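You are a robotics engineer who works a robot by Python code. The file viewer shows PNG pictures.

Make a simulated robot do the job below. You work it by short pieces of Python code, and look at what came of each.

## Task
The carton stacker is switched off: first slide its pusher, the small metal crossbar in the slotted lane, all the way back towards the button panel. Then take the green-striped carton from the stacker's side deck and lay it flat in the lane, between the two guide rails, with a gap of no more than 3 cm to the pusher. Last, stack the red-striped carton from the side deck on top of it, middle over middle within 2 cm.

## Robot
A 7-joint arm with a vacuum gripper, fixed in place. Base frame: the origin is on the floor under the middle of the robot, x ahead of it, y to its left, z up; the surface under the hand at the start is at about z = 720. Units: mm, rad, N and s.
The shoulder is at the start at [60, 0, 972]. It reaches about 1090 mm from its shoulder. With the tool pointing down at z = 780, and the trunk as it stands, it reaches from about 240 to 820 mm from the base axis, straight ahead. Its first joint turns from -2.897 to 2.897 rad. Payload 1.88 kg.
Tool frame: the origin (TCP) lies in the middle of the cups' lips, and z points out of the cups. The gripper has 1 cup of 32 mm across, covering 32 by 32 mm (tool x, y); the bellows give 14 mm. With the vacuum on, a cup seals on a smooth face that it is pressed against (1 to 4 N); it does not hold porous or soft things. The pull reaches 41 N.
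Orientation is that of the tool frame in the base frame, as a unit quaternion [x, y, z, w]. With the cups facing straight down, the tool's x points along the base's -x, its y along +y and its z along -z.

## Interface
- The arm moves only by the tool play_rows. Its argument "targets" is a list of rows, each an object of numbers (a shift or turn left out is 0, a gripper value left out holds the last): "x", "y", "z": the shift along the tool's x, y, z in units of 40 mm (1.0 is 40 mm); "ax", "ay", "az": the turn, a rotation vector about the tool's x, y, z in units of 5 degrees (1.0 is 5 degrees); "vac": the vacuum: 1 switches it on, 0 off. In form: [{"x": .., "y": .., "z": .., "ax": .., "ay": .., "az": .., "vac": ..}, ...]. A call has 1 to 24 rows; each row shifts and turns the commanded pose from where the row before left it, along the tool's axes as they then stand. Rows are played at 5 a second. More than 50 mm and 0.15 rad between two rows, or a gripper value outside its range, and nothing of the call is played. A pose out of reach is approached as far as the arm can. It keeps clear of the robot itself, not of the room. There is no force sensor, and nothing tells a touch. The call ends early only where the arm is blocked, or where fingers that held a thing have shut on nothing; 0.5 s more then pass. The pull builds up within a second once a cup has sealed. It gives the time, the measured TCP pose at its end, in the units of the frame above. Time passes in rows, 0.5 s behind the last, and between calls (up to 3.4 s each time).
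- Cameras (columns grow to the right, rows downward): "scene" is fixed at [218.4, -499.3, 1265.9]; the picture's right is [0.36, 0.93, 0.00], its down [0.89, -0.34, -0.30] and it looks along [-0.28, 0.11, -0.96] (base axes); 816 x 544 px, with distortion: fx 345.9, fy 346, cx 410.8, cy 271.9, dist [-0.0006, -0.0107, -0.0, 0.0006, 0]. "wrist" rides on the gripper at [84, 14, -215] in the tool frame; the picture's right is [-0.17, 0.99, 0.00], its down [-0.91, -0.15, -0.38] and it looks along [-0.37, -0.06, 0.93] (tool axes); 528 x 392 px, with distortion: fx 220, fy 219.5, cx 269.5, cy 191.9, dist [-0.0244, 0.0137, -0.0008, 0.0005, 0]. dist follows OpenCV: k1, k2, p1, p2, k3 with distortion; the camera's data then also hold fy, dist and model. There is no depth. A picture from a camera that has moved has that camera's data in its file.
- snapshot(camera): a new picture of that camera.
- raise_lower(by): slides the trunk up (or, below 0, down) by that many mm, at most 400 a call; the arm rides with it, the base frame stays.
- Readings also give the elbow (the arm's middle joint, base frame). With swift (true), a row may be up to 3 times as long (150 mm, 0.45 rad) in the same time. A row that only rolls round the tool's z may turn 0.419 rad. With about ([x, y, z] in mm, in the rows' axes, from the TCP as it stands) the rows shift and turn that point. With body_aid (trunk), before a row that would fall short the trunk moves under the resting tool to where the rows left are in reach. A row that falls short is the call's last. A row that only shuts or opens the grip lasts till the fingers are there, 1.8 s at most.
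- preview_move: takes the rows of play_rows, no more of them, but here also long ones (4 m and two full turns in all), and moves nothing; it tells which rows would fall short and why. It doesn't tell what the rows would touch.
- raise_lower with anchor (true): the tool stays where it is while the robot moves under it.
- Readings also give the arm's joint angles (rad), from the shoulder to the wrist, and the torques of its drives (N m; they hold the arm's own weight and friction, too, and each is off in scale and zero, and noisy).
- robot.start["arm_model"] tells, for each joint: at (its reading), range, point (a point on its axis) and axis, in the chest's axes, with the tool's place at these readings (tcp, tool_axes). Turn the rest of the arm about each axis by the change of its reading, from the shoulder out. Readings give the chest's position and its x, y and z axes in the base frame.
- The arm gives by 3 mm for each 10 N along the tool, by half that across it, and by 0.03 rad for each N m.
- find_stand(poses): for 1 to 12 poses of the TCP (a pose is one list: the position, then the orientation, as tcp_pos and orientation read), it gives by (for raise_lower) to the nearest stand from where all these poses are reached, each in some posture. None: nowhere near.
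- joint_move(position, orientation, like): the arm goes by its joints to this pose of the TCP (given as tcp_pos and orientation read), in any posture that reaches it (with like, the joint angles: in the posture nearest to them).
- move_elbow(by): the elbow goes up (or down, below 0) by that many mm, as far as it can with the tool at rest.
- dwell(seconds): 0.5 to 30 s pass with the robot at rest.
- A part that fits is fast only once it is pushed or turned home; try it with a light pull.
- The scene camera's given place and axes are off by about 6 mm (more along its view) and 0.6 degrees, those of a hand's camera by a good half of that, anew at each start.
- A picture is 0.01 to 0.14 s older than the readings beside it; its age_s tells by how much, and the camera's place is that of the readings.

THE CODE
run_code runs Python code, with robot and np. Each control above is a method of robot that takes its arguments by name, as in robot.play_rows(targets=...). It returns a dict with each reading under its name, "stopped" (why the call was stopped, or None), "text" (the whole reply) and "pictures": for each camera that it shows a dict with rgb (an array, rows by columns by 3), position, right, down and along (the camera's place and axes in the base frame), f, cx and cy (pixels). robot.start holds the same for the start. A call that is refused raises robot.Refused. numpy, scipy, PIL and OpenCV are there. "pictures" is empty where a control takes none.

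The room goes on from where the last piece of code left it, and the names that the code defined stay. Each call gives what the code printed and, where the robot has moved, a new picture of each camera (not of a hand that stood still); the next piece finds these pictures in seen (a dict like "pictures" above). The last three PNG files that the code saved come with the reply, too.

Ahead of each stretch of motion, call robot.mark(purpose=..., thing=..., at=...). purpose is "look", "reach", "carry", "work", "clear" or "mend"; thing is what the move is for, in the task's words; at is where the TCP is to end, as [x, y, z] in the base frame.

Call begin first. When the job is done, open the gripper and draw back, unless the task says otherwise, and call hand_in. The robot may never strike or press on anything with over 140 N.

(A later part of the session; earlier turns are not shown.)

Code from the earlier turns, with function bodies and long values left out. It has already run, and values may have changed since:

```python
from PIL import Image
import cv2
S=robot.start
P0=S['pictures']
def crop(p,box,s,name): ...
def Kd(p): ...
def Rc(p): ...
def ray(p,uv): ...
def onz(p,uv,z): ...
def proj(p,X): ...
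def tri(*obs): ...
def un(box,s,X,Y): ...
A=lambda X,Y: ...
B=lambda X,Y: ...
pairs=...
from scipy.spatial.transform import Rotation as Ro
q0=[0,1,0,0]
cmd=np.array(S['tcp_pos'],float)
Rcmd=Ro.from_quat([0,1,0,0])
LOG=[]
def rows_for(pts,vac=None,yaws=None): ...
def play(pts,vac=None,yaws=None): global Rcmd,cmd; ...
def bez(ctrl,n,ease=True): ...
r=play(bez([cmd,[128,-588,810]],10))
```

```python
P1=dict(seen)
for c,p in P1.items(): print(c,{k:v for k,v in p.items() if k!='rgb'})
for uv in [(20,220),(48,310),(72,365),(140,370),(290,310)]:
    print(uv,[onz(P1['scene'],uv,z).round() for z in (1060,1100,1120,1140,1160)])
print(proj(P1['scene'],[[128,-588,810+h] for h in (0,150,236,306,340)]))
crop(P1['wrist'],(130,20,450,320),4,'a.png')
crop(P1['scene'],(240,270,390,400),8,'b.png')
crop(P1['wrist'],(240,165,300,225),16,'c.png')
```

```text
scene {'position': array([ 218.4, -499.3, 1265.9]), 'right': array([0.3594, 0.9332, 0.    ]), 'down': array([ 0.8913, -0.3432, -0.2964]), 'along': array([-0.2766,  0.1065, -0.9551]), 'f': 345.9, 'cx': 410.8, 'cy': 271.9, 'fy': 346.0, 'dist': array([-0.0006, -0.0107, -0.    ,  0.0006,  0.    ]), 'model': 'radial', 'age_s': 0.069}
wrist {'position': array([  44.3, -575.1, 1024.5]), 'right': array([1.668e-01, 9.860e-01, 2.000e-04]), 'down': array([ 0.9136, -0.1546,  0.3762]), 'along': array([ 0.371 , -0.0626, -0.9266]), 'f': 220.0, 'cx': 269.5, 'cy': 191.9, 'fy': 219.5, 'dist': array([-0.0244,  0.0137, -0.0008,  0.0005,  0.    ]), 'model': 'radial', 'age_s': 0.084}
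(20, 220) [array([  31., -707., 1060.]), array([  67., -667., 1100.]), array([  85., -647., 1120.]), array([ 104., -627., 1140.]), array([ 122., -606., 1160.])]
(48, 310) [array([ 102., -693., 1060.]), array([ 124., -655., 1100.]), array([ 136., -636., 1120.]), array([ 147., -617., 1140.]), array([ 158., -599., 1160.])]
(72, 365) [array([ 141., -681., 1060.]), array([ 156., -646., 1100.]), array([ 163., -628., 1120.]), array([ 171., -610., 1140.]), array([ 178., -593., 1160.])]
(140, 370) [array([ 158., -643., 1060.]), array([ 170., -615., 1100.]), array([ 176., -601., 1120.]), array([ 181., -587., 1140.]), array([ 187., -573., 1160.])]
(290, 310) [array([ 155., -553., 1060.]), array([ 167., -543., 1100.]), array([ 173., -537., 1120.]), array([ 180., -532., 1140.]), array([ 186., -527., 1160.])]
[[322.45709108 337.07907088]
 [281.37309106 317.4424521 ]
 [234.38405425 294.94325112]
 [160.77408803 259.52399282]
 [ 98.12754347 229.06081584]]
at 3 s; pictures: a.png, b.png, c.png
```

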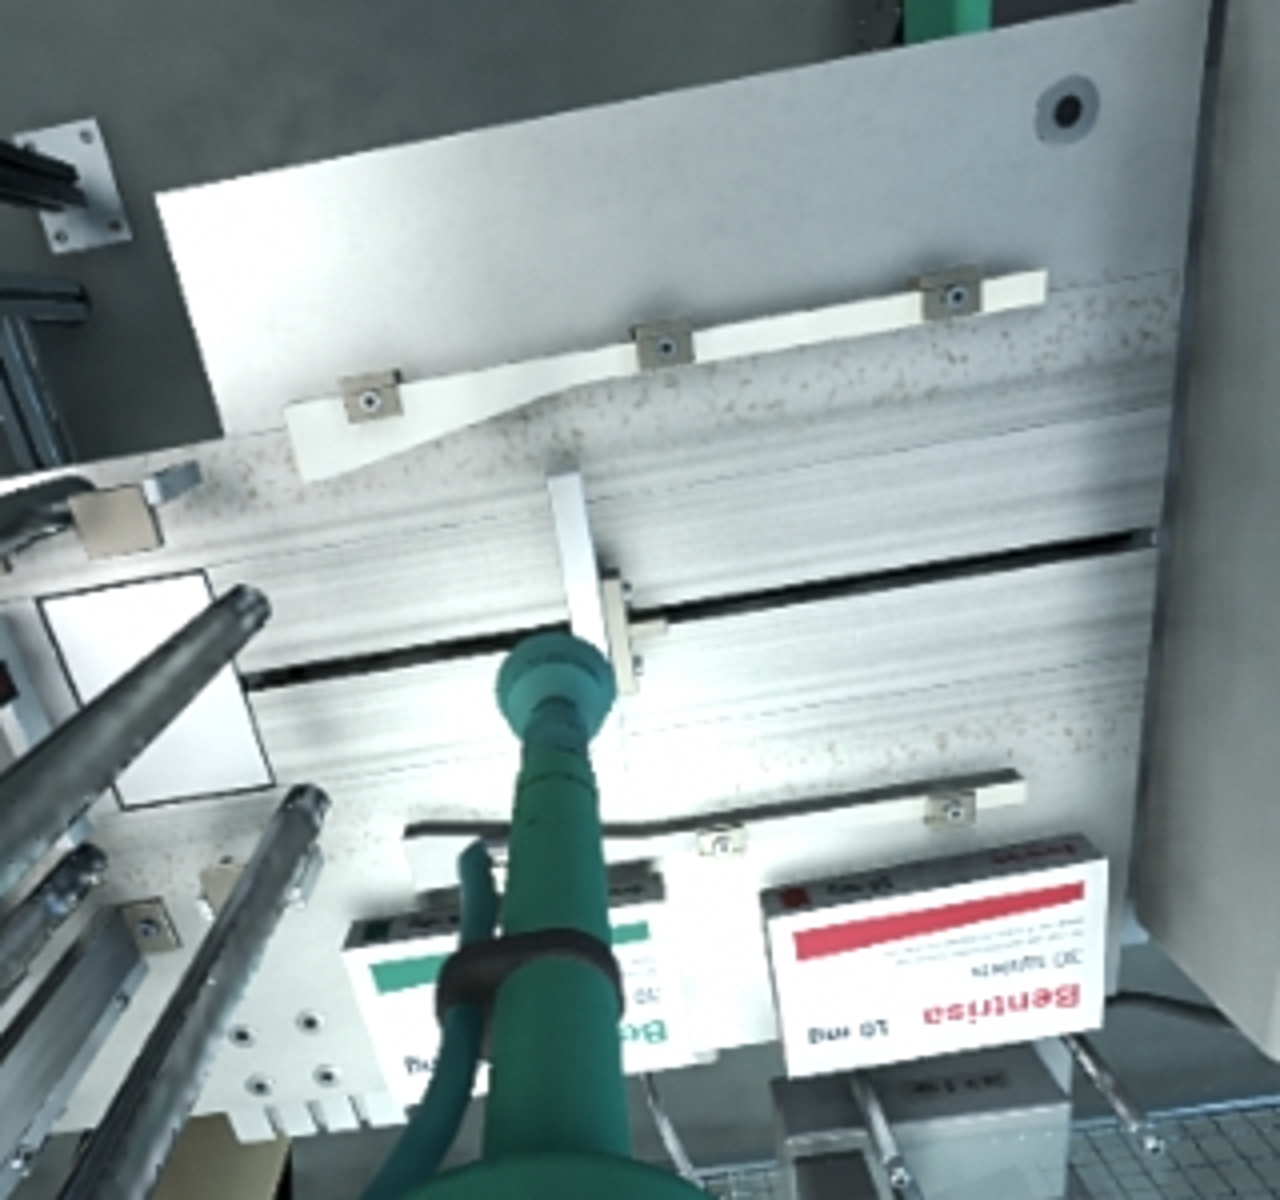

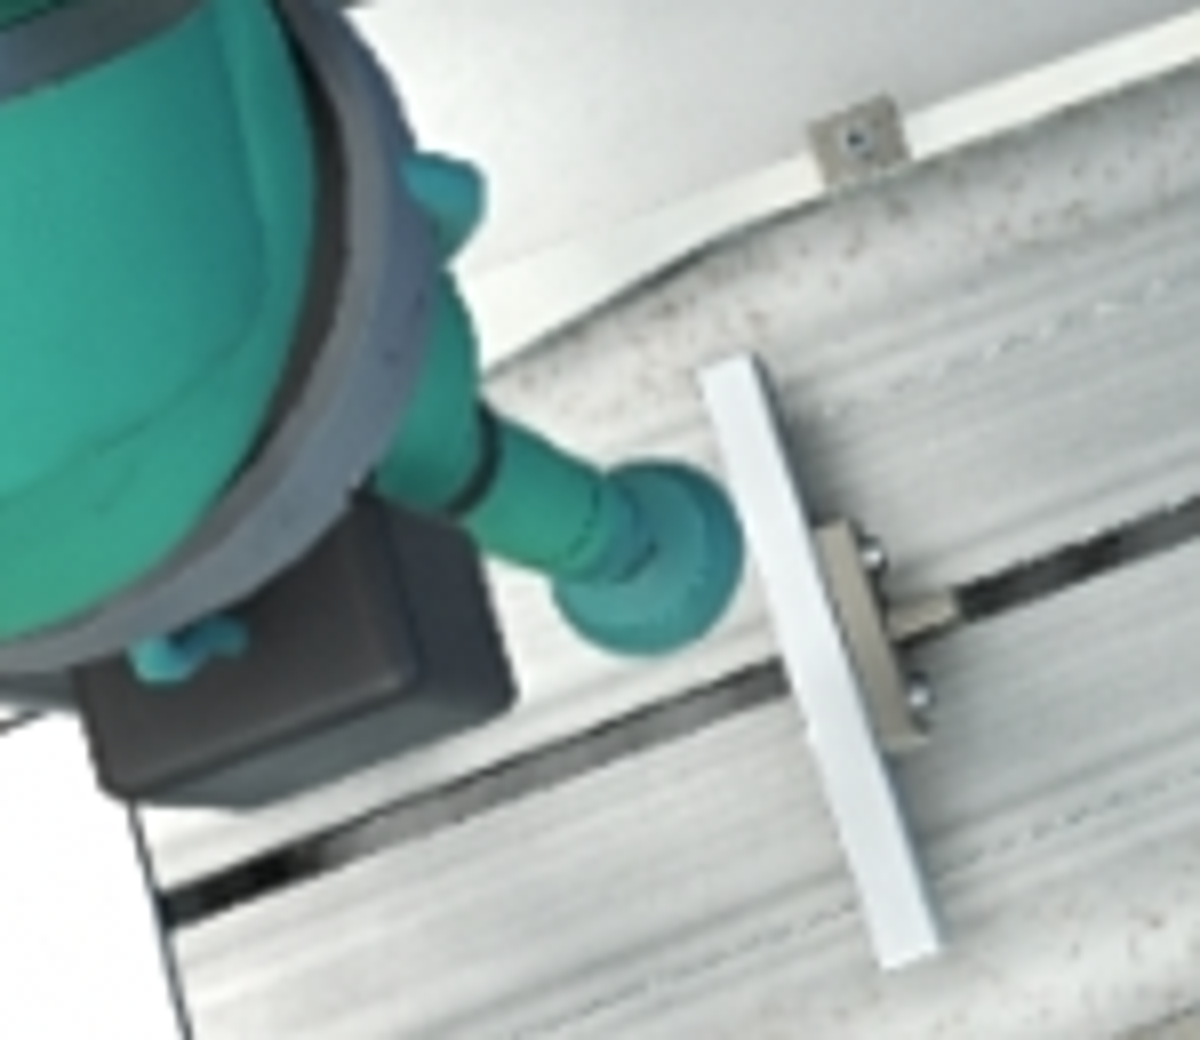

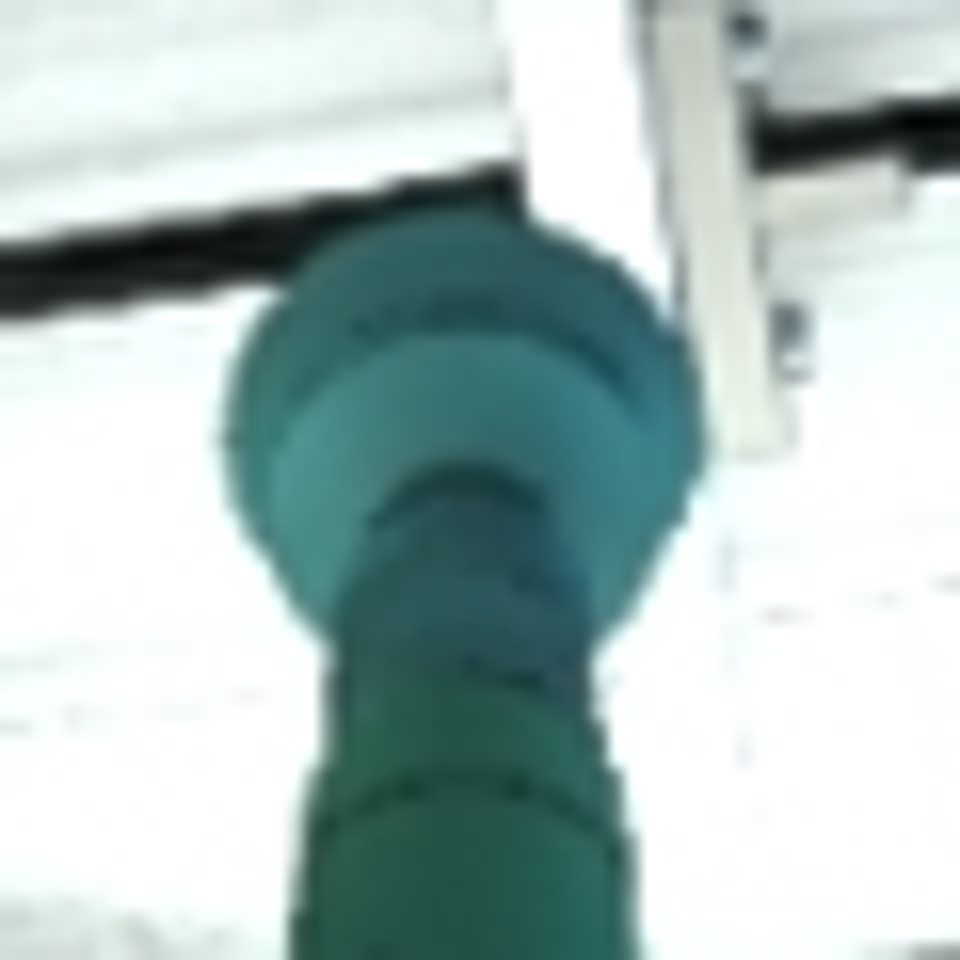

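```python
from scipy.optimize import least_squares
C=lambda X,Y: un((130,20),4,X,Y)
views={'s':P0['scene'],'w0':P0['wrist'],'w1':P1['wrist']}
tcps={'w0':np.array(S['tcp_pos']),'w1':np.array(LOG[0][1]['tcp_pos'])}
obs={k:{'s':A(*a),'w0':B(*b)} for k,(a,b) in pairs.items() if k not in('slotEnd','pushB')}
for k,v in {'hole':(1068,110),'corner':(156,194),'s1':(370,401),'s2':(665,347),'s3':(956,296),'pushA':(564,476),'gTL':(343,950),'rTR':(1108,858),'gs':(368,966),'rs':(1085,881),'slot0':(246,684),'h1':(309,1021),'h2':(240,1035),'h3':(326,1076),'railEnd':(1047,285),'gs2':(647,923)}.items(): obs[k]['w1']=C(*v)
obs['s5']={'s':A(623,807),'w1':C(722,843)}
obs['s6']={'s':A(850,715),'w1':C(953,811)}
obs['rTL']={'s':A(694,887),'w1':C(768,917)}
obs['rBL']={'s':A(795,1148),'w1':C(790,1077)}
obs['rBR']={'s':A(1147,985),'w1':C(1102,1025),'w0':B(905,843)}
obs['rs2']={'s':A(728,903),'w1':C(793,933)}
obs['rs3']={'s':A(744,948),'w1':C(798,961)}
obs['h4']={'s':A(108,1366),'w0':B(231,894),'w1':C(259,1086)}
obs['fin']={'s':un((310,295),12,592,603),'w0':un((195,160),16,625,568),'w1':un((240,165),16,908,183)}
obs['brk']={'s':un((310,295),12,408,485),'w0':un((195,160),16,475,462),'w1':C(612,580)}
obs['pl1']={'w0':B(48,502),'w1':C(39,600),'s':un((0,0),2,425,743)}
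obs['pl2']={'w0':B(116,665),'w1':C(124,809),'s':un((0,0),2,449,861)}
obs['pl3']={'w0':B(234,646),'w1':C(273,786)}
obs['pl4']={'w0':B(176,486),'w1':C(205,570)}
obs['so1']={'s':A(917,1200),'w1':C(899,1180)}
obs['so2']={'s':A(1206,1071),'w1':C(1154,1144)}
cups={'w0':un((290,0),5,496,897),'w1':un((240,270),8,647,558)}
cupw=un((240,165),16,464,438)
deck=['corner','slot0','h1','h2','h3','h4','pl1','pl2','pl3','pl4']
def adj(p,d):
    q=dict(p);R=Rc(p);Rn=R@Ro.from_rotvec(d[3:]).as_matrix()
    q['position']=np.array(p['position'])+R@d[:3];q['right'],q['down'],q['along']=Rn.T;return q
def BA(show=True):
    ks=list(obs);ws=[v for v in views if v!='s']
    X0=np.array([tri(*[(views[v],uv) for v,uv in obs[k].items()])[0] for k in ks])
    n0=12+6*len(ws)
    def cams(x):
        c={'s':adj(views['s'],x[:6])}
        for i,w in enumerate(ws): c[w]=adj(adj(views[w],x[6:12]),x[12+6*i:18+6*i])
        return c
    def f(x):
        c=cams(x);X=x[n0+1:].reshape(-1,3);r=[x[:3]/[4,4,7],x[3:6]/.008,x[6:9]/[2.5,2.5,4],x[9:12]/.005]
        for i,w in enumerate(ws): r+=[x[12+6*i:15+6*i]/(1.0 if w=='w0' else .5),x[15+6*i:18+6*i]/.0015]
        for v in c:
            idx=[i for i,k in enumerate(ks) if v in obs[k]]
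            r.append(((proj(c[v],X[idx])-np.array([obs[ks[i]][v] for i in idx]))/.4).ravel())
        for w,uv in cups.items(): r.append((proj(c['s'],tcps[w])[0]-uv)/(1.0 if w=='w0' else .6))
        r.append((proj(adj(views['w1'],x[6:12]),tcps['w1'])[0]-cupw)/.6)
        r.append(np.array([X[ks.index(k),2]-x[n0] for k in deck])/.5)
        return np.concatenate(r)
    s=least_squares(f,np.r_[np.zeros(n0),717,X0.ravel()],loss='soft_l1',x_scale='jac')
    cov=np.linalg.inv(s.jac.T@s.jac);sd=np.sqrt(np.diag(cov))
    print('cost',s.cost,len(s.fun),'cams',s.x[:12].round(4),'deck',s.x[n0].round(1),'+-',sd[n0].round(1))
    X=dict(zip(ks,s.x[n0+1:].reshape(-1,3)));c=cams(s.x)
    if show:
        for k in ks: print(k,X[k].round(1),[round(float(np.linalg.norm(proj(c[v],X[k])[0]-uv)),1) for v,uv in obs[k].items()])
    return c,X,s.x
cam,X,xx=BA()
for w,uv in cups.items(): print(proj(cam['s'],tcps[w]),uv)
print(proj(P1['wrist'],tcps['w1']),cupw)
```

```text
cost 25.435315830358462 244 cams [ 2.9044e+00 -5.4309e+00 -5.1632e+00 -3.8000e-03  1.3000e-03 -3.1000e-03
  1.5983e+00 -2.6428e+00 -5.0918e+00 -2.7000e-03  7.0000e-04 -1.3000e-03] deck 718.4 +- 2.5
hole [   3.6 -411.2  718.2] [0.1, 0.1, 0.1]
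corner [ -20.3 -690.1  718.4] [0.2, 0.4, 0.1]
s1 [  49.8 -636.1  732.6] [0.3, 0.7, 0.4]
s2 [  49.5 -540.8  732.1] [0.2, 0.4, 0.4]
s3 [  49.5 -451.1  733.6] [0.1, 0.6, 0.3]
s4 [ 234.9 -636.6  730.6] [0.2, 0.8]
pushA [  83.5 -578.5  734.5] [0.2, 0.4, 0.2]
gTL [ 256.2 -698.3  737.4] [0.0, 0.3, 0.2]
gTR [ 253.1 -564.1  737.5] [0.2, 0.4]
rTR [ 264.3 -392.3  735.8] [0.2, 0.4, 0.2]
gs [ 264.8 -689.7  738.9] [0.0, 0.3, 0.2]
gs2 [ 262.4 -574.   738.4] [0.4, 0.1, 0.3]
rs [ 273.  -400.6  736.6] [0.1, 0.1, 0.1]
slot0 [ 142.8 -711.2  718.5] [0.2, 0.2, 0.2]
h1 [ 307.5 -732.6  718.3] [0.2, 0.3, 0.3]
h2 [ 309.9 -765.7  718.4] [0.2, 0.2, 0.2]
h3 [ 340.5 -733.8  718.3] [0.1, 0.2, 0.2]
blue [ 142.6 -269.8  806.7] [0.1, 0.1]
green [ 192.1 -269.4  806.2] [0.0, 0.1]
dispTL [  43.7 -343.7  803.7] [0.1, 0.1]
dispBL [ 192.8 -343.9  803.6] [0.1, 0.1]
dispBR [ 192.5 -304.4  804.1] [0.1, 0.1]
railEnd [  51.5 -421.4  729.7] [0.3, 0.2, 0.2]
pscrew [ 305.5 -355.9  803.9] [0.2, 0.5]
s5 [ 234.  -540.8  732.5] [0.0, 0.0]
s6 [ 234.  -451.2  733.2] [0.2, 0.2]
rTL [ 268.2 -526.   737.5] [0.2, 0.2]
rBL [ 358.  -522.7  735.2] [0.0, 0.0]
rBR [ 356.  -387.1  731.5] [0.3, 1.0, 0.9]
rs2 [ 277.4 -516.6  737.9] [0.2, 0.3]
rs3 [ 293.1 -516.   736.8] [0.2, 0.2]
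h4 [ 341.  -766.7  718.4] [0.1, 0.2, 0.1]
fin [ 142.4 -551.4  729.9] [0.1, 0.1, 0.2]
brk [ 120.8 -568.2  735.7] [0.1, 0.2, 0.1]
pl1 [  98.2 -777.   718.3] [0.6, 0.1, 0.2]
pl2 [ 187.9 -777.1  718.4] [0.2, 0.3, 0.2]
pl3 [ 187.4 -713.5  718.4] [0.1, 0.1]
pl4 [  98.  -712.5  718.4] [0.5, 0.2]
so1 [ 373.4 -490.4  778.8] [0.0, 0.1]
so2 [ 374.1 -389.3  776.3] [0.2, 0.3]
[[389.08568588 178.66464584]] (388.8, 179.0)
[[320.40034332 339.20473528]] (320.4375, 339.3125)
[[270.219754   190.00579055]] (268.53125, 191.90625)
at 3 s; pictures: none, as the robot has not moved
```

```python
D=lambda X_,Y_: un((310,295),12,X_,Y_)
for uv in [(207,257),(285,230),(483,1155),(568,1122)]: print(onz(cam['s'],D(*uv),734.5).round(1))
print('slot end',onz(cam['s'],A(930,428),718.4).round(1),onz(cam['w1'],C(1152,538),718.4).round(1))
robot.mark(purpose='reach',thing='pusher',at=[142.5,-611,725])
r=play(bez([cmd,[142.5,-611,785],[142.5,-611,770],[142.5,-611,725]],7))
P2=r['pictures']
```

```text
[  83.1 -584.   734.5]
[  83.3 -573.5  734.5]
[ 201.5 -584.7  734.5]
[ 201.6 -573.7  734.5]
slot end [ 142.9 -376.8  718.4] [ 142.1 -375.   718.4]
cmd [ 142.5 -611.   725. ] stopped None
clock: 4.8
tcp_pos: [143.9, -610.4, 724.4]
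orientation: [0.0, 1.0, 0.001, 0.0]
joint angles: [1.435, 0.586, 0.298, 1.337, -0.29, 1.079, -1.724]
joint torques: [-0.03, -23.26, -14.8, -6.56, 0.08, -0.23, 0.04]
elbow: [101.6, -284.0, 1232.8]
joints allow a turn about the tool's z of: [4.712, -1.222]
trunk travel left (down, up): [-415.0, 175.0]
chest position: [0.3, -0.9, 971.8]
chest axes: [[1.0, 0.0, 0.0002], [0.0, 1.0, 0.0009], [-0.0002, -0.0009, 1.0]]
at 5 s; pictures: scene, wrist
```

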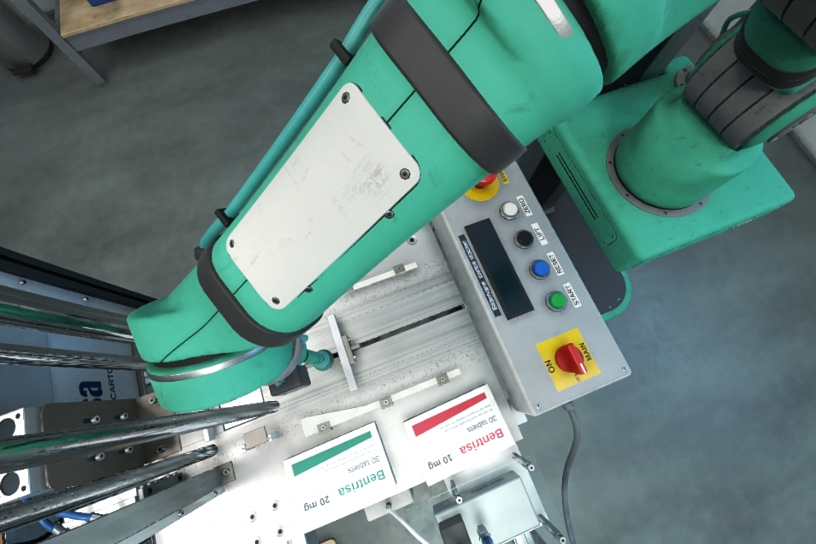

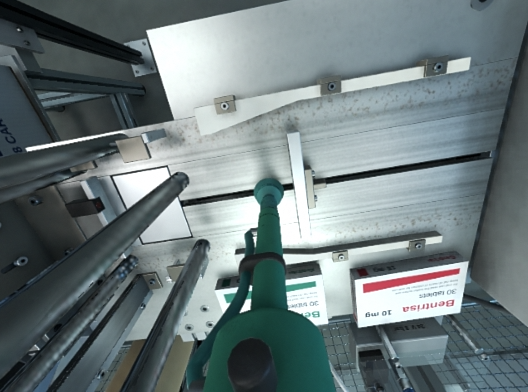

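```python
P2=dict(seen)
crop(P2['wrist'],(100,20,320,340),4,'a.png')
crop(P2['wrist'],(280,20,510,340),4,'b.png')
crop(P2['scene'],(290,305,380,400),12,'c.png')
```

```text
at 5 s; pictures: a.png, b.png, c.png
```

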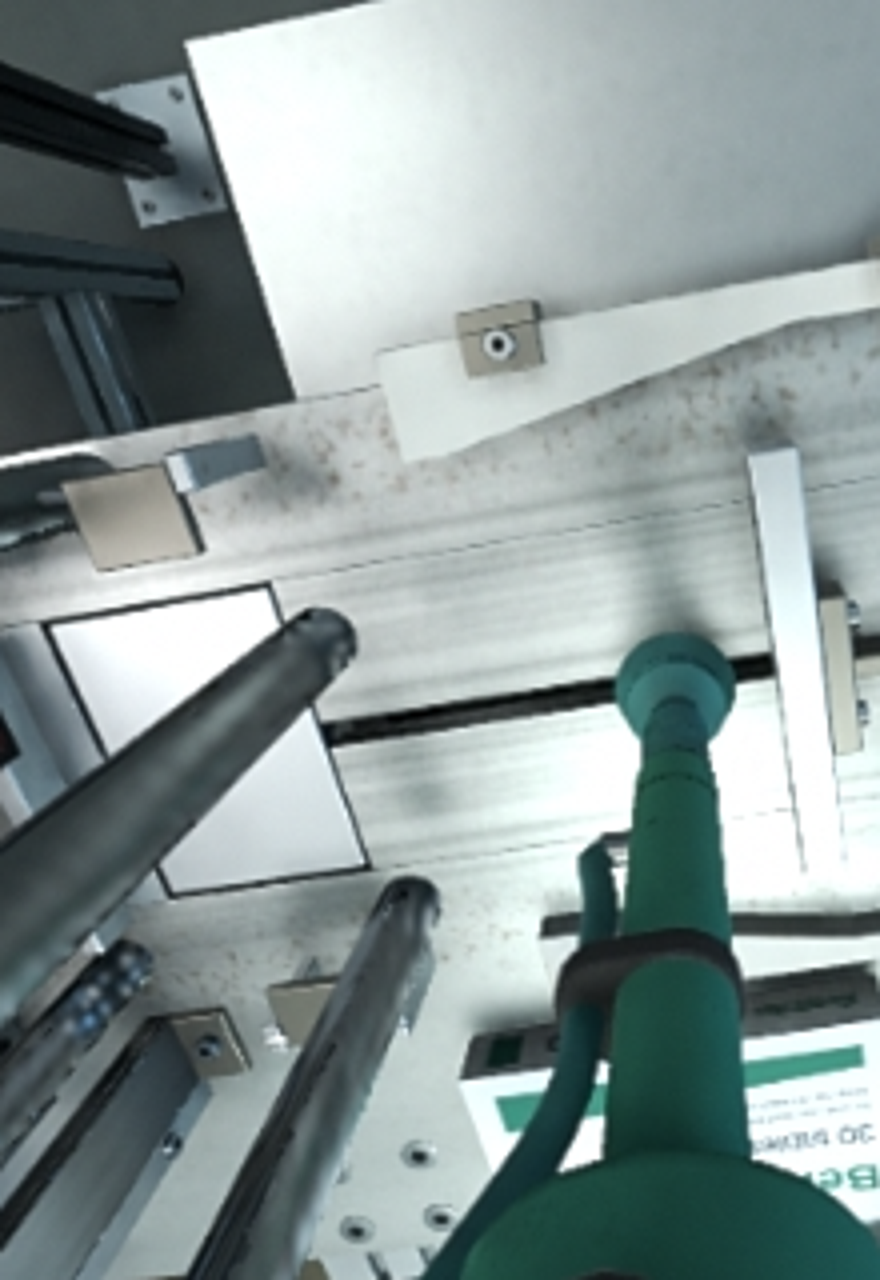

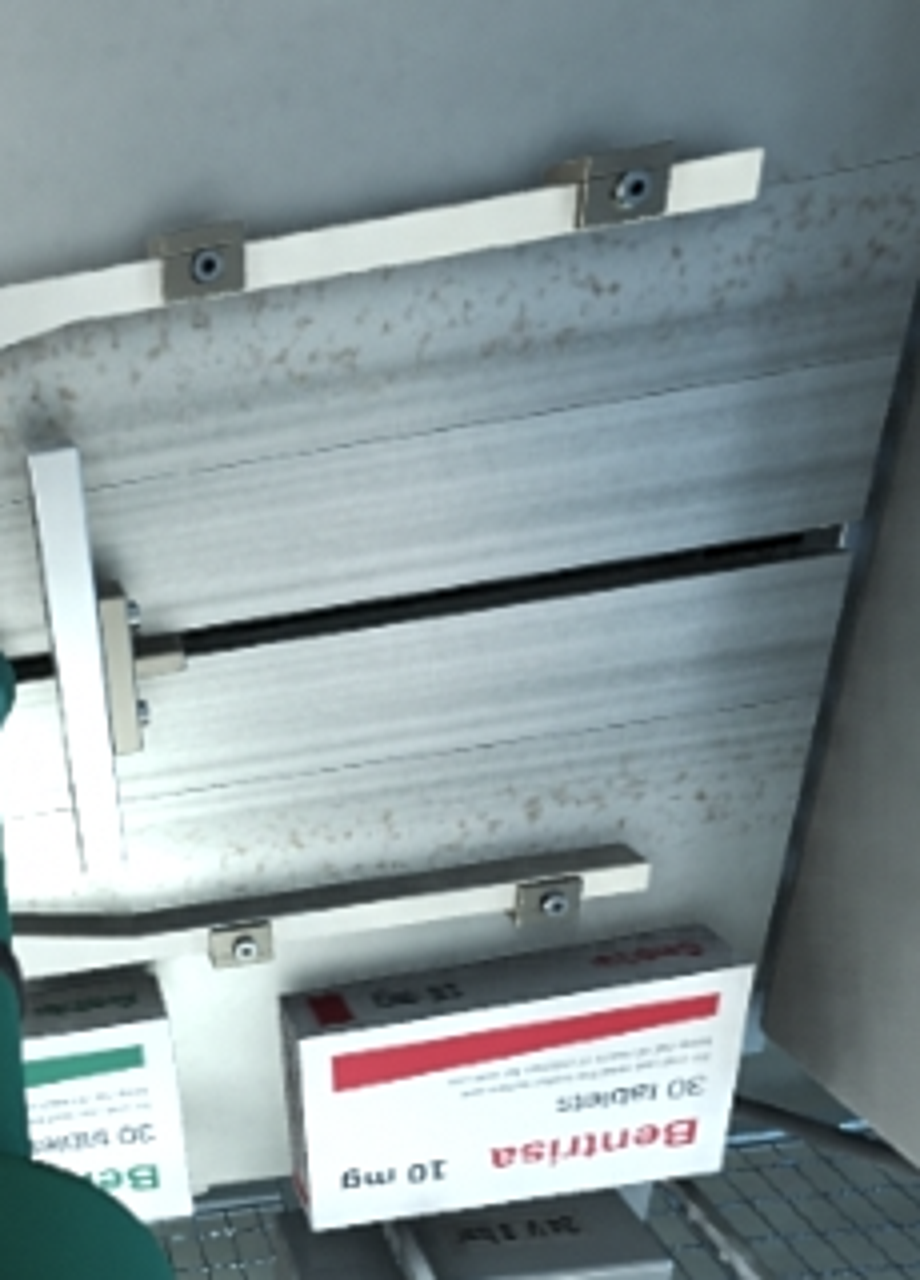

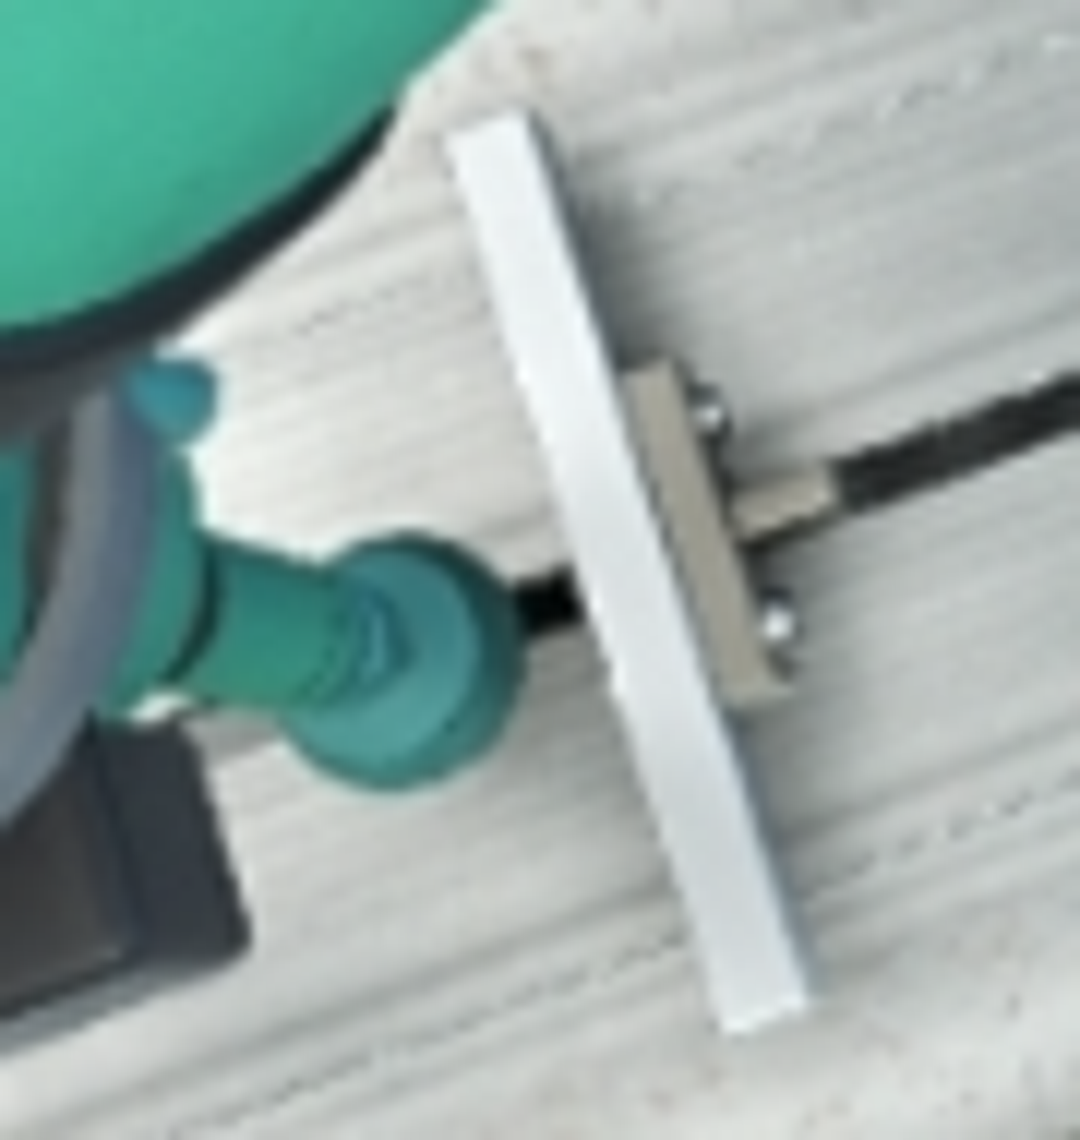

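```python
E=lambda X_,Y_: un((100,20),4,X_,Y_)
F=lambda X_,Y_: un((280,20),4,X_,Y_)
views['w2']=P2['wrist'];tcps['w2']=np.array(LOG[1][1]['tcp_pos'])
for k,v in {'corner':(185,42),'s1':(497,344),'pushA':(773,451),'gTL':(460,1080),'gs':(496,1098),'slot0':(329,734),'h1':(419,1154),'h3':(440,1217),'h4':(357,1229),'pl1':(45,624),'pl2':(171,896),'pl3':(369,867),'pl4':(271,584)}.items(): obs[k]['w2']=E(*v)
for k,v in {'s2':(208,265),'s3':(636,187),'railEnd':(762,174),'s5':(245,950),'s6':(556,904),'rTL':(299,1039),'rTR':(754,964),'rBL':(311,1230),'rBR':(722,1169),'rs':(721,992),'rs2':(332,1055),'rs3':(333,1093),'gs2':(142,1044),'gTR':(169,1018),'fin':(186,660),'brk':(113,598)}.items(): obs[k]['w2']=F(*v)
obs['rBR'].pop('w0')
obs['gBR']={'w2':F(192,1215),'w1':C(693,1061)}
cups['w2']=un((290,305),12,398,662)
cam,X,xx=BA()
for w,uv in cups.items(): print(proj(cam['s'],tcps[w]),uv)
print('cup tri',tri((cam['s'],cups['w2']),(cam['w2'],cupw)))
# carton height from its lower edge
for uv in [(279,995),(700,925)]: print([onz(cam['w2'],F(*uv),z).round(1) for z in (716,718,720)])
```

```text
cost 37.91658222405144 312 cams [ 2.1372e+00 -4.9264e+00 -5.6923e+00 -2.6000e-03  3.8000e-03 -4.4000e-03
  1.0873e+00 -2.3554e+00 -4.9868e+00 -1.8000e-03  2.5000e-03 -9.0000e-04] deck 715.6 +- 1.9
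hole [   3.2 -410.3  717.7] [0.1, 0.1, 0.1]
corner [ -21.  -690.4  715.7] [0.2, 0.5, 0.2, 0.1]
s1 [  49.8 -635.8  731.1] [0.4, 0.9, 0.2, 0.1]
s2 [  49.6 -540.   732.6] [0.1, 0.8, 0.3, 0.3]
s3 [  49.4 -450.3  733.4] [0.1, 0.8, 0.0, 0.2]
s4 [ 235.3 -636.4  728.5] [0.2, 0.8]
pushA [  83.3 -578.   732.9] [0.2, 0.3, 0.3, 0.1]
gTL [ 256.6 -698.4  735.4] [0.2, 0.4, 0.1, 0.3]
gTR [ 253.6 -564.1  735.8] [0.2, 0.6, 0.4]
rTR [ 264.6 -391.2  734.8] [0.2, 0.5, 0.2, 0.0]
gs [ 265.5 -689.6  736.1] [0.2, 0.3, 0.3, 0.4]
gs2 [ 263.  -573.6  735.8] [0.3, 0.3, 0.4, 0.2]
rs [ 273.5 -399.5  735.2] [0.1, 0.2, 0.2, 0.1]
slot0 [ 142.8 -711.3  715.7] [0.2, 0.3, 0.3, 0.2]
h1 [ 308.3 -732.7  715.5] [0.1, 0.3, 0.2, 0.2]
h2 [ 310.6 -766.   715.6] [0.2, 0.2, 0.2]
h3 [ 341.4 -734.   715.5] [0.1, 0.2, 0.1, 0.1]
blue [ 142.5 -268.8  806.4] [0.0, 0.1]
green [ 192.2 -268.2  805.8] [0.0, 0.0]
dispTL [  43.4 -342.9  803.3] [0.1, 0.1]
dispBL [ 192.9 -342.9  802.9] [0.0, 0.0]
dispBR [ 192.5 -303.3  803.6] [0.1, 0.1]
railEnd [  51.4 -420.4  728.2] [0.1, 0.3, 0.5, 0.2]
pscrew [ 306.  -354.8  802.9] [0.2, 0.6]
s5 [ 234.1 -540.2  733.1] [0.1, 0.7, 0.3]
s6 [ 234.  -450.2  732.7] [0.1, 0.3, 0.1]
rTL [ 268.7 -525.6  736. ] [0.4, 0.1, 0.3]
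rBL [ 358.7 -522.2  734. ] [0.2, 0.2, 0.3]
rBR [ 354.9 -385.5  732.5] [1.4, 0.5, 0.7]
rs2 [ 278.  -515.8  735.5] [0.1, 0.5, 0.2]
rs3 [ 293.6 -515.4  735.6] [0.1, 0.3, 0.1]
h4 [ 341.9 -766.8  715.7] [0.1, 0.3, 0.1, 0.3]
fin [ 142.1 -550.6  729. ] [0.4, 0.1, 0.1, 0.4]
brk [ 120.7 -567.8  733.6] [0.1, 0.2, 0.3, 0.1]
pl1 [  98.  -777.5  715.5] [0.5, 0.2, 0.2, 0.1]
pl2 [ 188.1 -777.6  715.6] [0.2, 0.3, 0.2, 0.2]
pl3 [ 187.7 -713.5  715.6] [0.1, 0.2, 0.1]
pl4 [  97.7 -712.7  715.6] [0.6, 0.1, 0.1]
so1 [ 374.1 -489.7  777.6] [0.1, 0.1]
so2 [ 374.8 -388.4  775.4] [0.2, 0.2]
gBR [ 335.1 -563.8  740.5] [0.1, 0.1]
[[389.19533405 178.70570898]] (388.8, 179.0)
[[320.03964466 339.12777932]] (320.4375, 339.3125)
[[322.87421922 359.87151698]] (322.7083333333333, 359.7083333333333)
cup tri (array([ 143.13338659, -611.11252206,  721.28889527]), [0.1, 0.1])
[array([ 269.5, -525.3,  716. ]), array([ 267.6, -526. ,  718. ]), array([ 265.7, -526.6,  720. ])]
[array([ 264.6, -392.4,  716. ]), array([ 262.7, -394.2,  718. ]), array([ 260.9, -396. ,  720. ])]
at 5 s; pictures: none, as the robot has not moved
```

```python
robot.mark(purpose='work',thing='pusher',at=[142.5,-424,723.5])
ys=[-606,-600,-592,-580,-565,-549,-533,-517,-501,-486,-473,-463,-456,-452]
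r=play([[142.5,y,723.5] for y in ys])
crop(r['pictures']['wrist'],(200,100,420,300),5,'a.png') if r['pictures'] else None
```

```text
cmd [ 142.5 -452.   723.5] stopped None
clock: 8.1
tcp_pos: [144.3, -456.9, 725.1]
orientation: [0.0, 1.0, -0.003, 0.001]
joint angles: [1.388, 0.18, 0.466, 1.805, -0.208, 0.794, -1.593]
joint torques: [-0.56, -13.21, -8.49, -1.04, 0.81, 2.8, -0.05]
elbow: [93.9, -183.3, 1299.9]
joints allow a turn about the tool's z of: [4.538, -1.396]
trunk travel left (down, up): [-415.0, 175.0]
chest position: [0.2, -0.7, 971.8]
chest axes: [[1.0, 0.0001, 0.0003], [-0.0001, 1.0, 0.001], [-0.0003, -0.001, 1.0]]
at 8 s; pictures: scene, wrist
```

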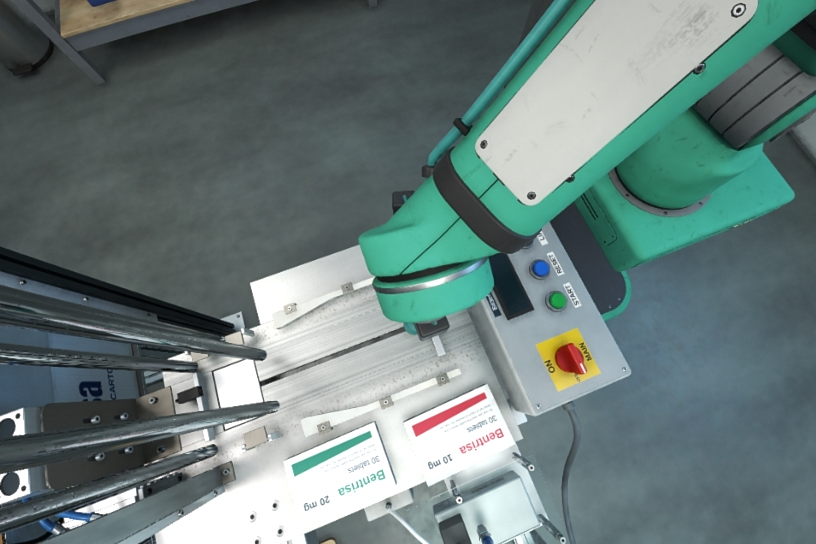

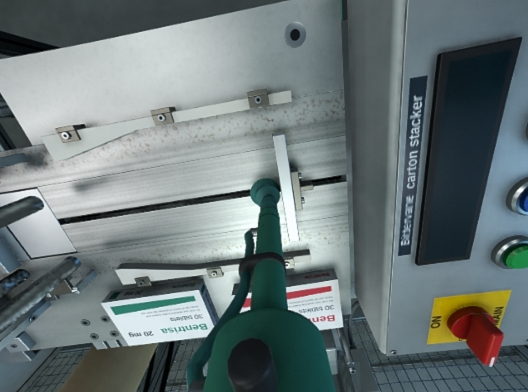

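```python
P3=dict(seen)
def wc(p): return adj(p,xx[6:12])
AM=S['arm_model']
def fk(q):
    R=np.eye(3);t=np.zeros(3);ax=[];pt=[]
    for i in range(7):
        a=R@np.array(AM['axis'][i]);p=R@np.array(AM['point'][i])+t;ax.append(a);pt.append(p)
        Ri=Ro.from_rotvec(a*(q[i]-AM['at'][i])).as_matrix();R=Ri@R;t=Ri@(t-p)+p
    return R@np.array(AM['tcp'])+t,np.array(ax),np.array(pt)
def Jv(q):
    T,ax,pt=fk(q);return np.cross(ax,(T-pt)/1000)
print(Jv(r['joint angles']).round(3))
crop(P3['wrist'],(230,110,370,270),8,'a.png')
crop(P3['scene'],(400,300,500,400),10,'b.png')
```

```text
[[-0.455 -0.084  0.   ]
 [-0.045  0.242 -0.463]
 [-0.08   0.434 -0.427]
 [-0.105  0.566 -0.277]
 [ 0.19   0.035 -0.   ]
 [ 0.006  0.265 -0.002]
 [ 0.    -0.     0.   ]]
at 8 s; pictures: a.png, b.png
```

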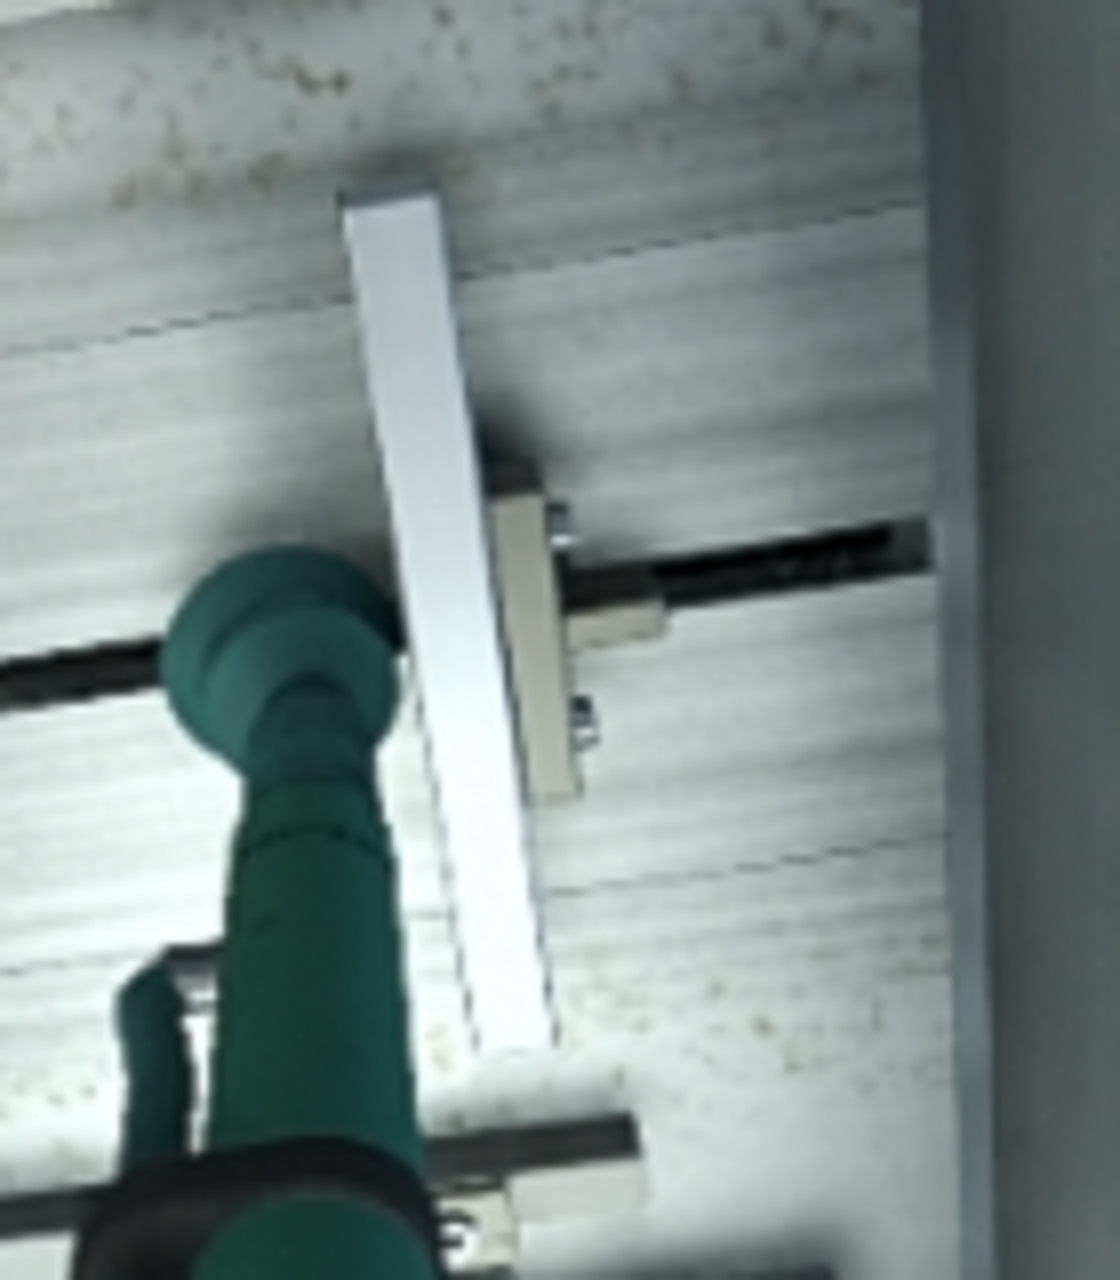

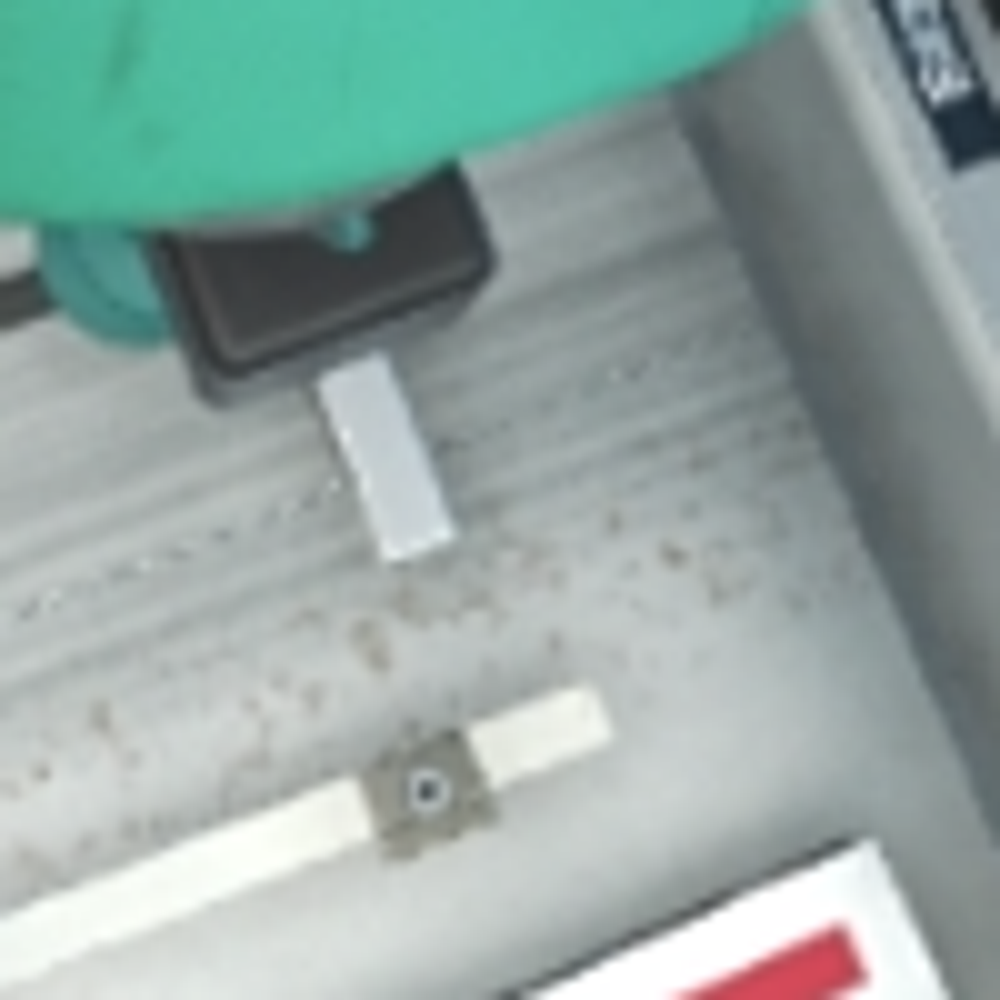

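```python
print('front',onz(cam['s'],un((400,300),10,388,563),733).round(1))
for i in range(4):
    y0=cmd[1]
    r=play([[142.5,y0+4.5,723.5],[142.5,y0+9,723.5]])
    lag=cmd[1]-r['tcp_pos'][1];t6=r['joint torques'][5]
    print('>>> lag',lag,'t6',t6)
    if r['stopped'] or lag>7.5 or t6>4.0: break
```

```text
front [ 201.8 -443.   733. ]
cmd [ 142.5 -443.   723.5] stopped None
clock: 9.2
tcp_pos: [143.6, -447.8, 724.7]
orientation: [0.0, 1.0, -0.003, 0.001]
joint angles: [1.386, 0.161, 0.473, 1.827, -0.204, 0.784, -1.59]
joint torques: [-0.17, -13.84, -9.06, -1.66, 0.32, 2.35, 0.0]
elbow: [96.2, -177.3, 1307.0]
joints allow a turn about the tool's z of: [4.538, -1.396]
trunk travel left (down, up): [-415.0, 175.0]
chest position: [0.2, -1.0, 971.8]
chest axes: [[1.0, 0.0, 0.0003], [0.0, 1.0, 0.0009], [-0.0003, -0.0009, 1.0]]
>>> lag 4.800000000000011 t6 2.35
cmd [ 142.5 -434.   723.5] stopped None
clock: 9.8
tcp_pos: [143.9, -448.3, 727.5]
orientation: [-0.001, 1.0, -0.01, 0.002]
joint angles: [1.382, 0.141, 0.476, 1.841, -0.201, 0.768, -1.583]
joint torques: [-1.93, -9.6, -3.49, 5.93, 1.61, 8.27, 0.04]
elbow: [94.7, -172.3, 1307.3]
joints allow a turn about the tool's z of: [4.538, -1.396]
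trunk travel left (down, up): [-415.0, 175.0]
chest position: [-0.1, -3.1, 972.2]
chest axes: [[1.0, -0.0002, 0.0003], [0.0002, 1.0, 0.002], [-0.0003, -0.002, 1.0]]
>>> lag 14.300000000000011 t6 8.27
at 10 s; pictures: scene, wrist
```

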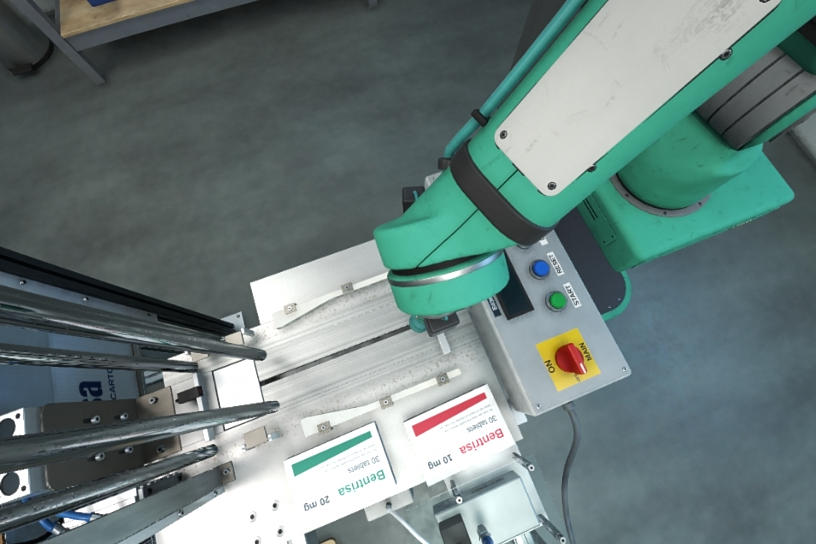

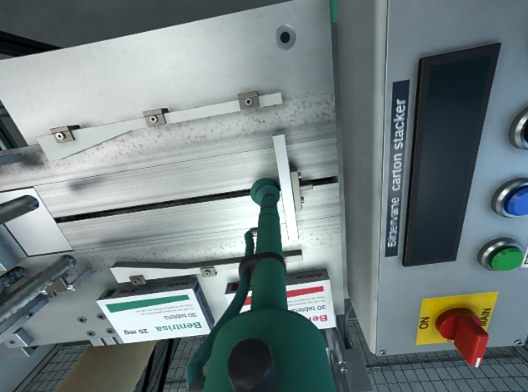

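```python
P4=dict(seen)
def vedge(*o):
    A_=[];b_=[]
    for p,uv in o:
        c,v=ray(p,uv);n=np.array([-v[1],v[0]]);n/=np.linalg.norm(n);A_.append(n);b_.append(n@c[:2])
    return np.linalg.lstsq(np.array(A_),np.array(b_),rcond=None)[0]
e=vedge((cam['w0'],(590/3,835/3)),(cam['w0'],(495/3,1085/3)),(cam['w1'],C(290,1140)));print('post edge',e)
for z in (800,900,1000): print(onz(cam['w0'],(455/3,1035/3),z).round(),onz(cam['w0'],(513/3,1150/3),z).round())
crop(P4['scene'],(400,300,500,400),10,'b.png')
# top-down view at carton-top height
def ortho(p,rgb,z,x0,x1,y0,y1,s,name,gam=1):
    xs=np.arange(x0,x1,1/s);ys=np.arange(y0,y1,1/s)
    G=np.stack(np.meshgrid(xs,ys,indexing='ij'),-1);Pp=np.c_[G.reshape(-1,2),np.full(G.shape[0]*G.shape[1],z)]
    Xc=(Pp-p['position'])@Rc(p);a=Xc[:,0]/Xc[:,2];b=Xc[:,1]/Xc[:,2];r2=a*a+b*b;k1,k2,p1,p2,k3=p['dist']
    g=1+k1*r2+k2*r2*r2;u=(a*g+2*p1*a*b+p2*(r2+2*a*a))*p['f']+p['cx'];v=(b*g+p1*(r2+2*b*b)+2*p2*a*b)*p['fy']+p['cy']
    im=cv2.remap(rgb,u.reshape(G.shape[:2]).astype('f4'),v.reshape(G.shape[:2]).astype('f4'),cv2.INTER_CUBIC)
    im=(255*(im/255.)**gam).astype('u1')
    Image.fromarray(im).save(name);return im
im=ortho(cam['s'],P4['scene']['rgb'],735.8,220,400,-730,-360,3,'a.png',3)
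```

```text
post edge [  898.03300887 -1052.26239098]
[ 529. -869.  800.] [ 715. -876.  800.]
[ 389. -763.  900.] [ 529. -768.  900.]
[ 248. -656. 1000.] [ 343. -660. 1000.]
at 10 s; pictures: b.png, a.png
```

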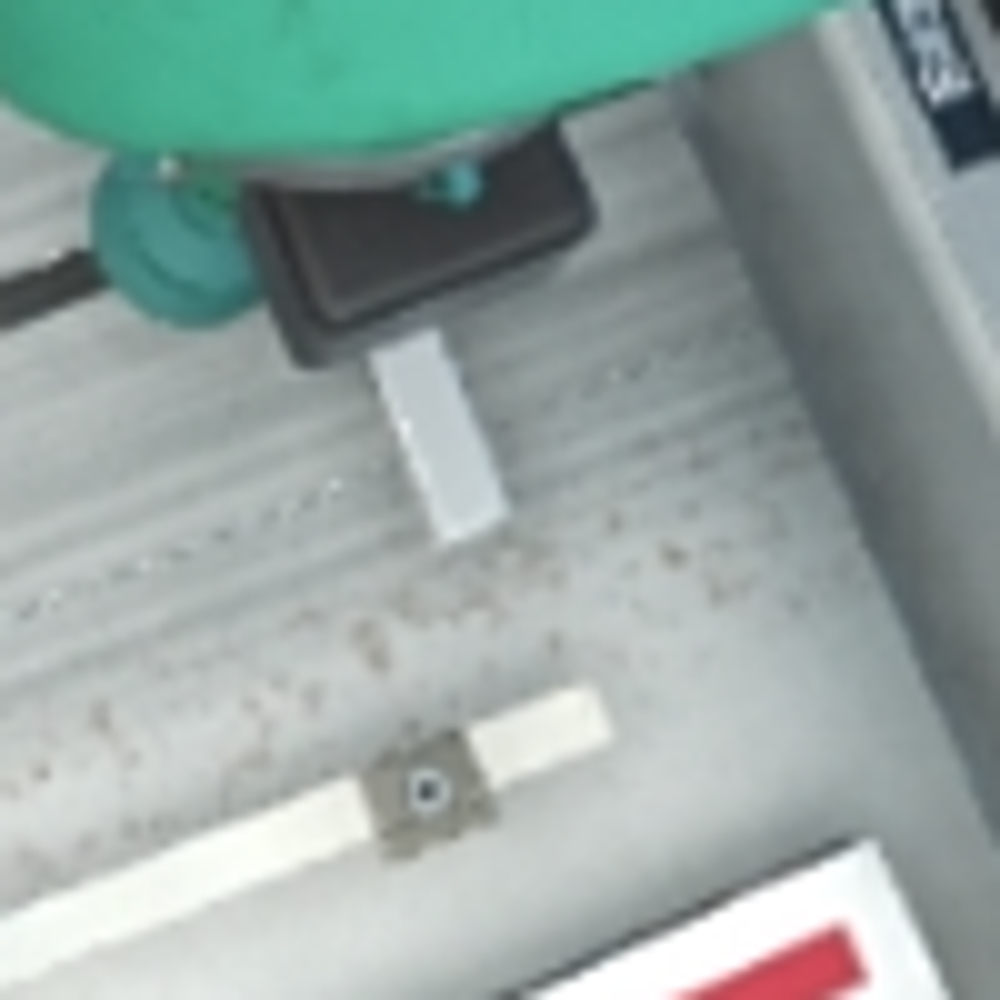

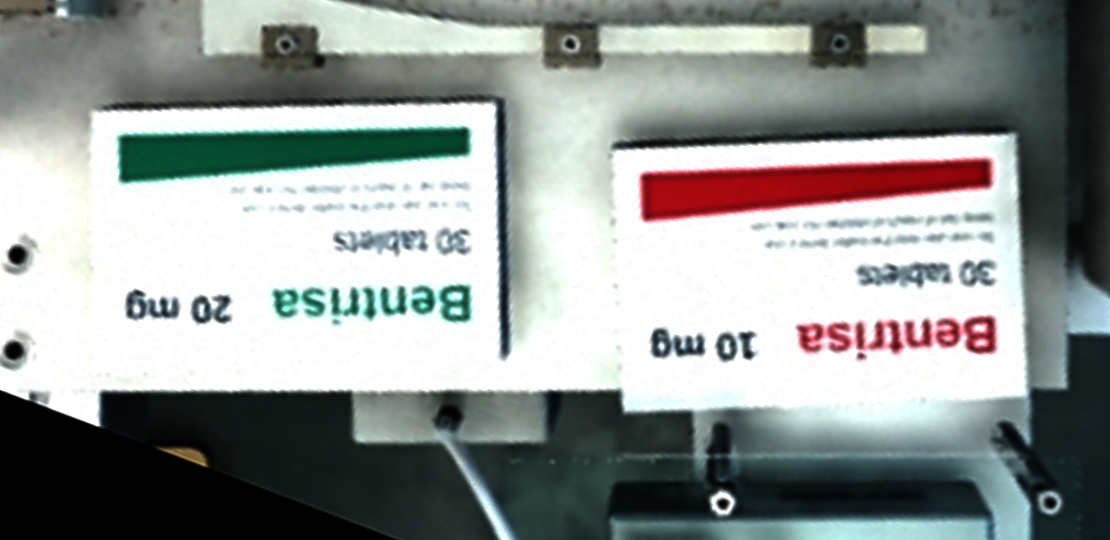

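```python
print('front',onz(cam['s'],un((400,300),10,441,546),733).round(1))
robot.mark(purpose='reach',thing='green-striped carton',at=[300,-630.5,732])
p1=[[142.5,-446,723.5],[143,-462,727]]
pts=np.vstack([p1,bez([[143,-462,727],[146,-500,790],[295,-625,800],[300,-630.5,748]],8,ease=False),[[300,-630.5,739],[300,-630.5,734],[300,-630.5,732]]])
print(pts.round())
r=play(pts,vac={len(pts)-2:1})
```

```text
front [ 202.3 -434.5  733. ]
[[ 142. -446.  724.]
 [ 143. -462.  727.]
 [ 152. -482.  750.]
 [ 170. -505.  765.]
 [ 191. -528.  774.]
 [ 213. -551.  780.]
 [ 237. -574.  781.]
 [ 261. -595.  779.]
 [ 284. -616.  771.]
 [ 300. -630.  748.]
 [ 300. -630.  739.]
 [ 300. -630.  734.]
 [ 300. -630.  732.]]
cmd [ 300.  -630.5  732. ] stopped None
clock: 12.8
tcp_pos: [301.2, -630.3, 734.1]
orientation: [0.0, 1.0, -0.001, -0.001]
joint angles: [1.204, 0.756, 0.223, 1.108, -0.344, 1.241, -1.545]
joint torques: [1.09, 2.98, 4.48, 6.0, 0.03, 0.08, -0.02]
elbow: [175.8, -300.3, 1193.8]
joints allow a turn about the tool's z of: [4.538, -1.396]
trunk travel left (down, up): [-415.0, 175.0]
chest position: [-0.8, 1.2, 971.6]
chest axes: [[1.0, 0.0, 0.0006], [0.0, 1.0, -0.0005], [-0.0006, 0.0005, 1.0]]
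at 13 s; pictures: scene, wrist
```

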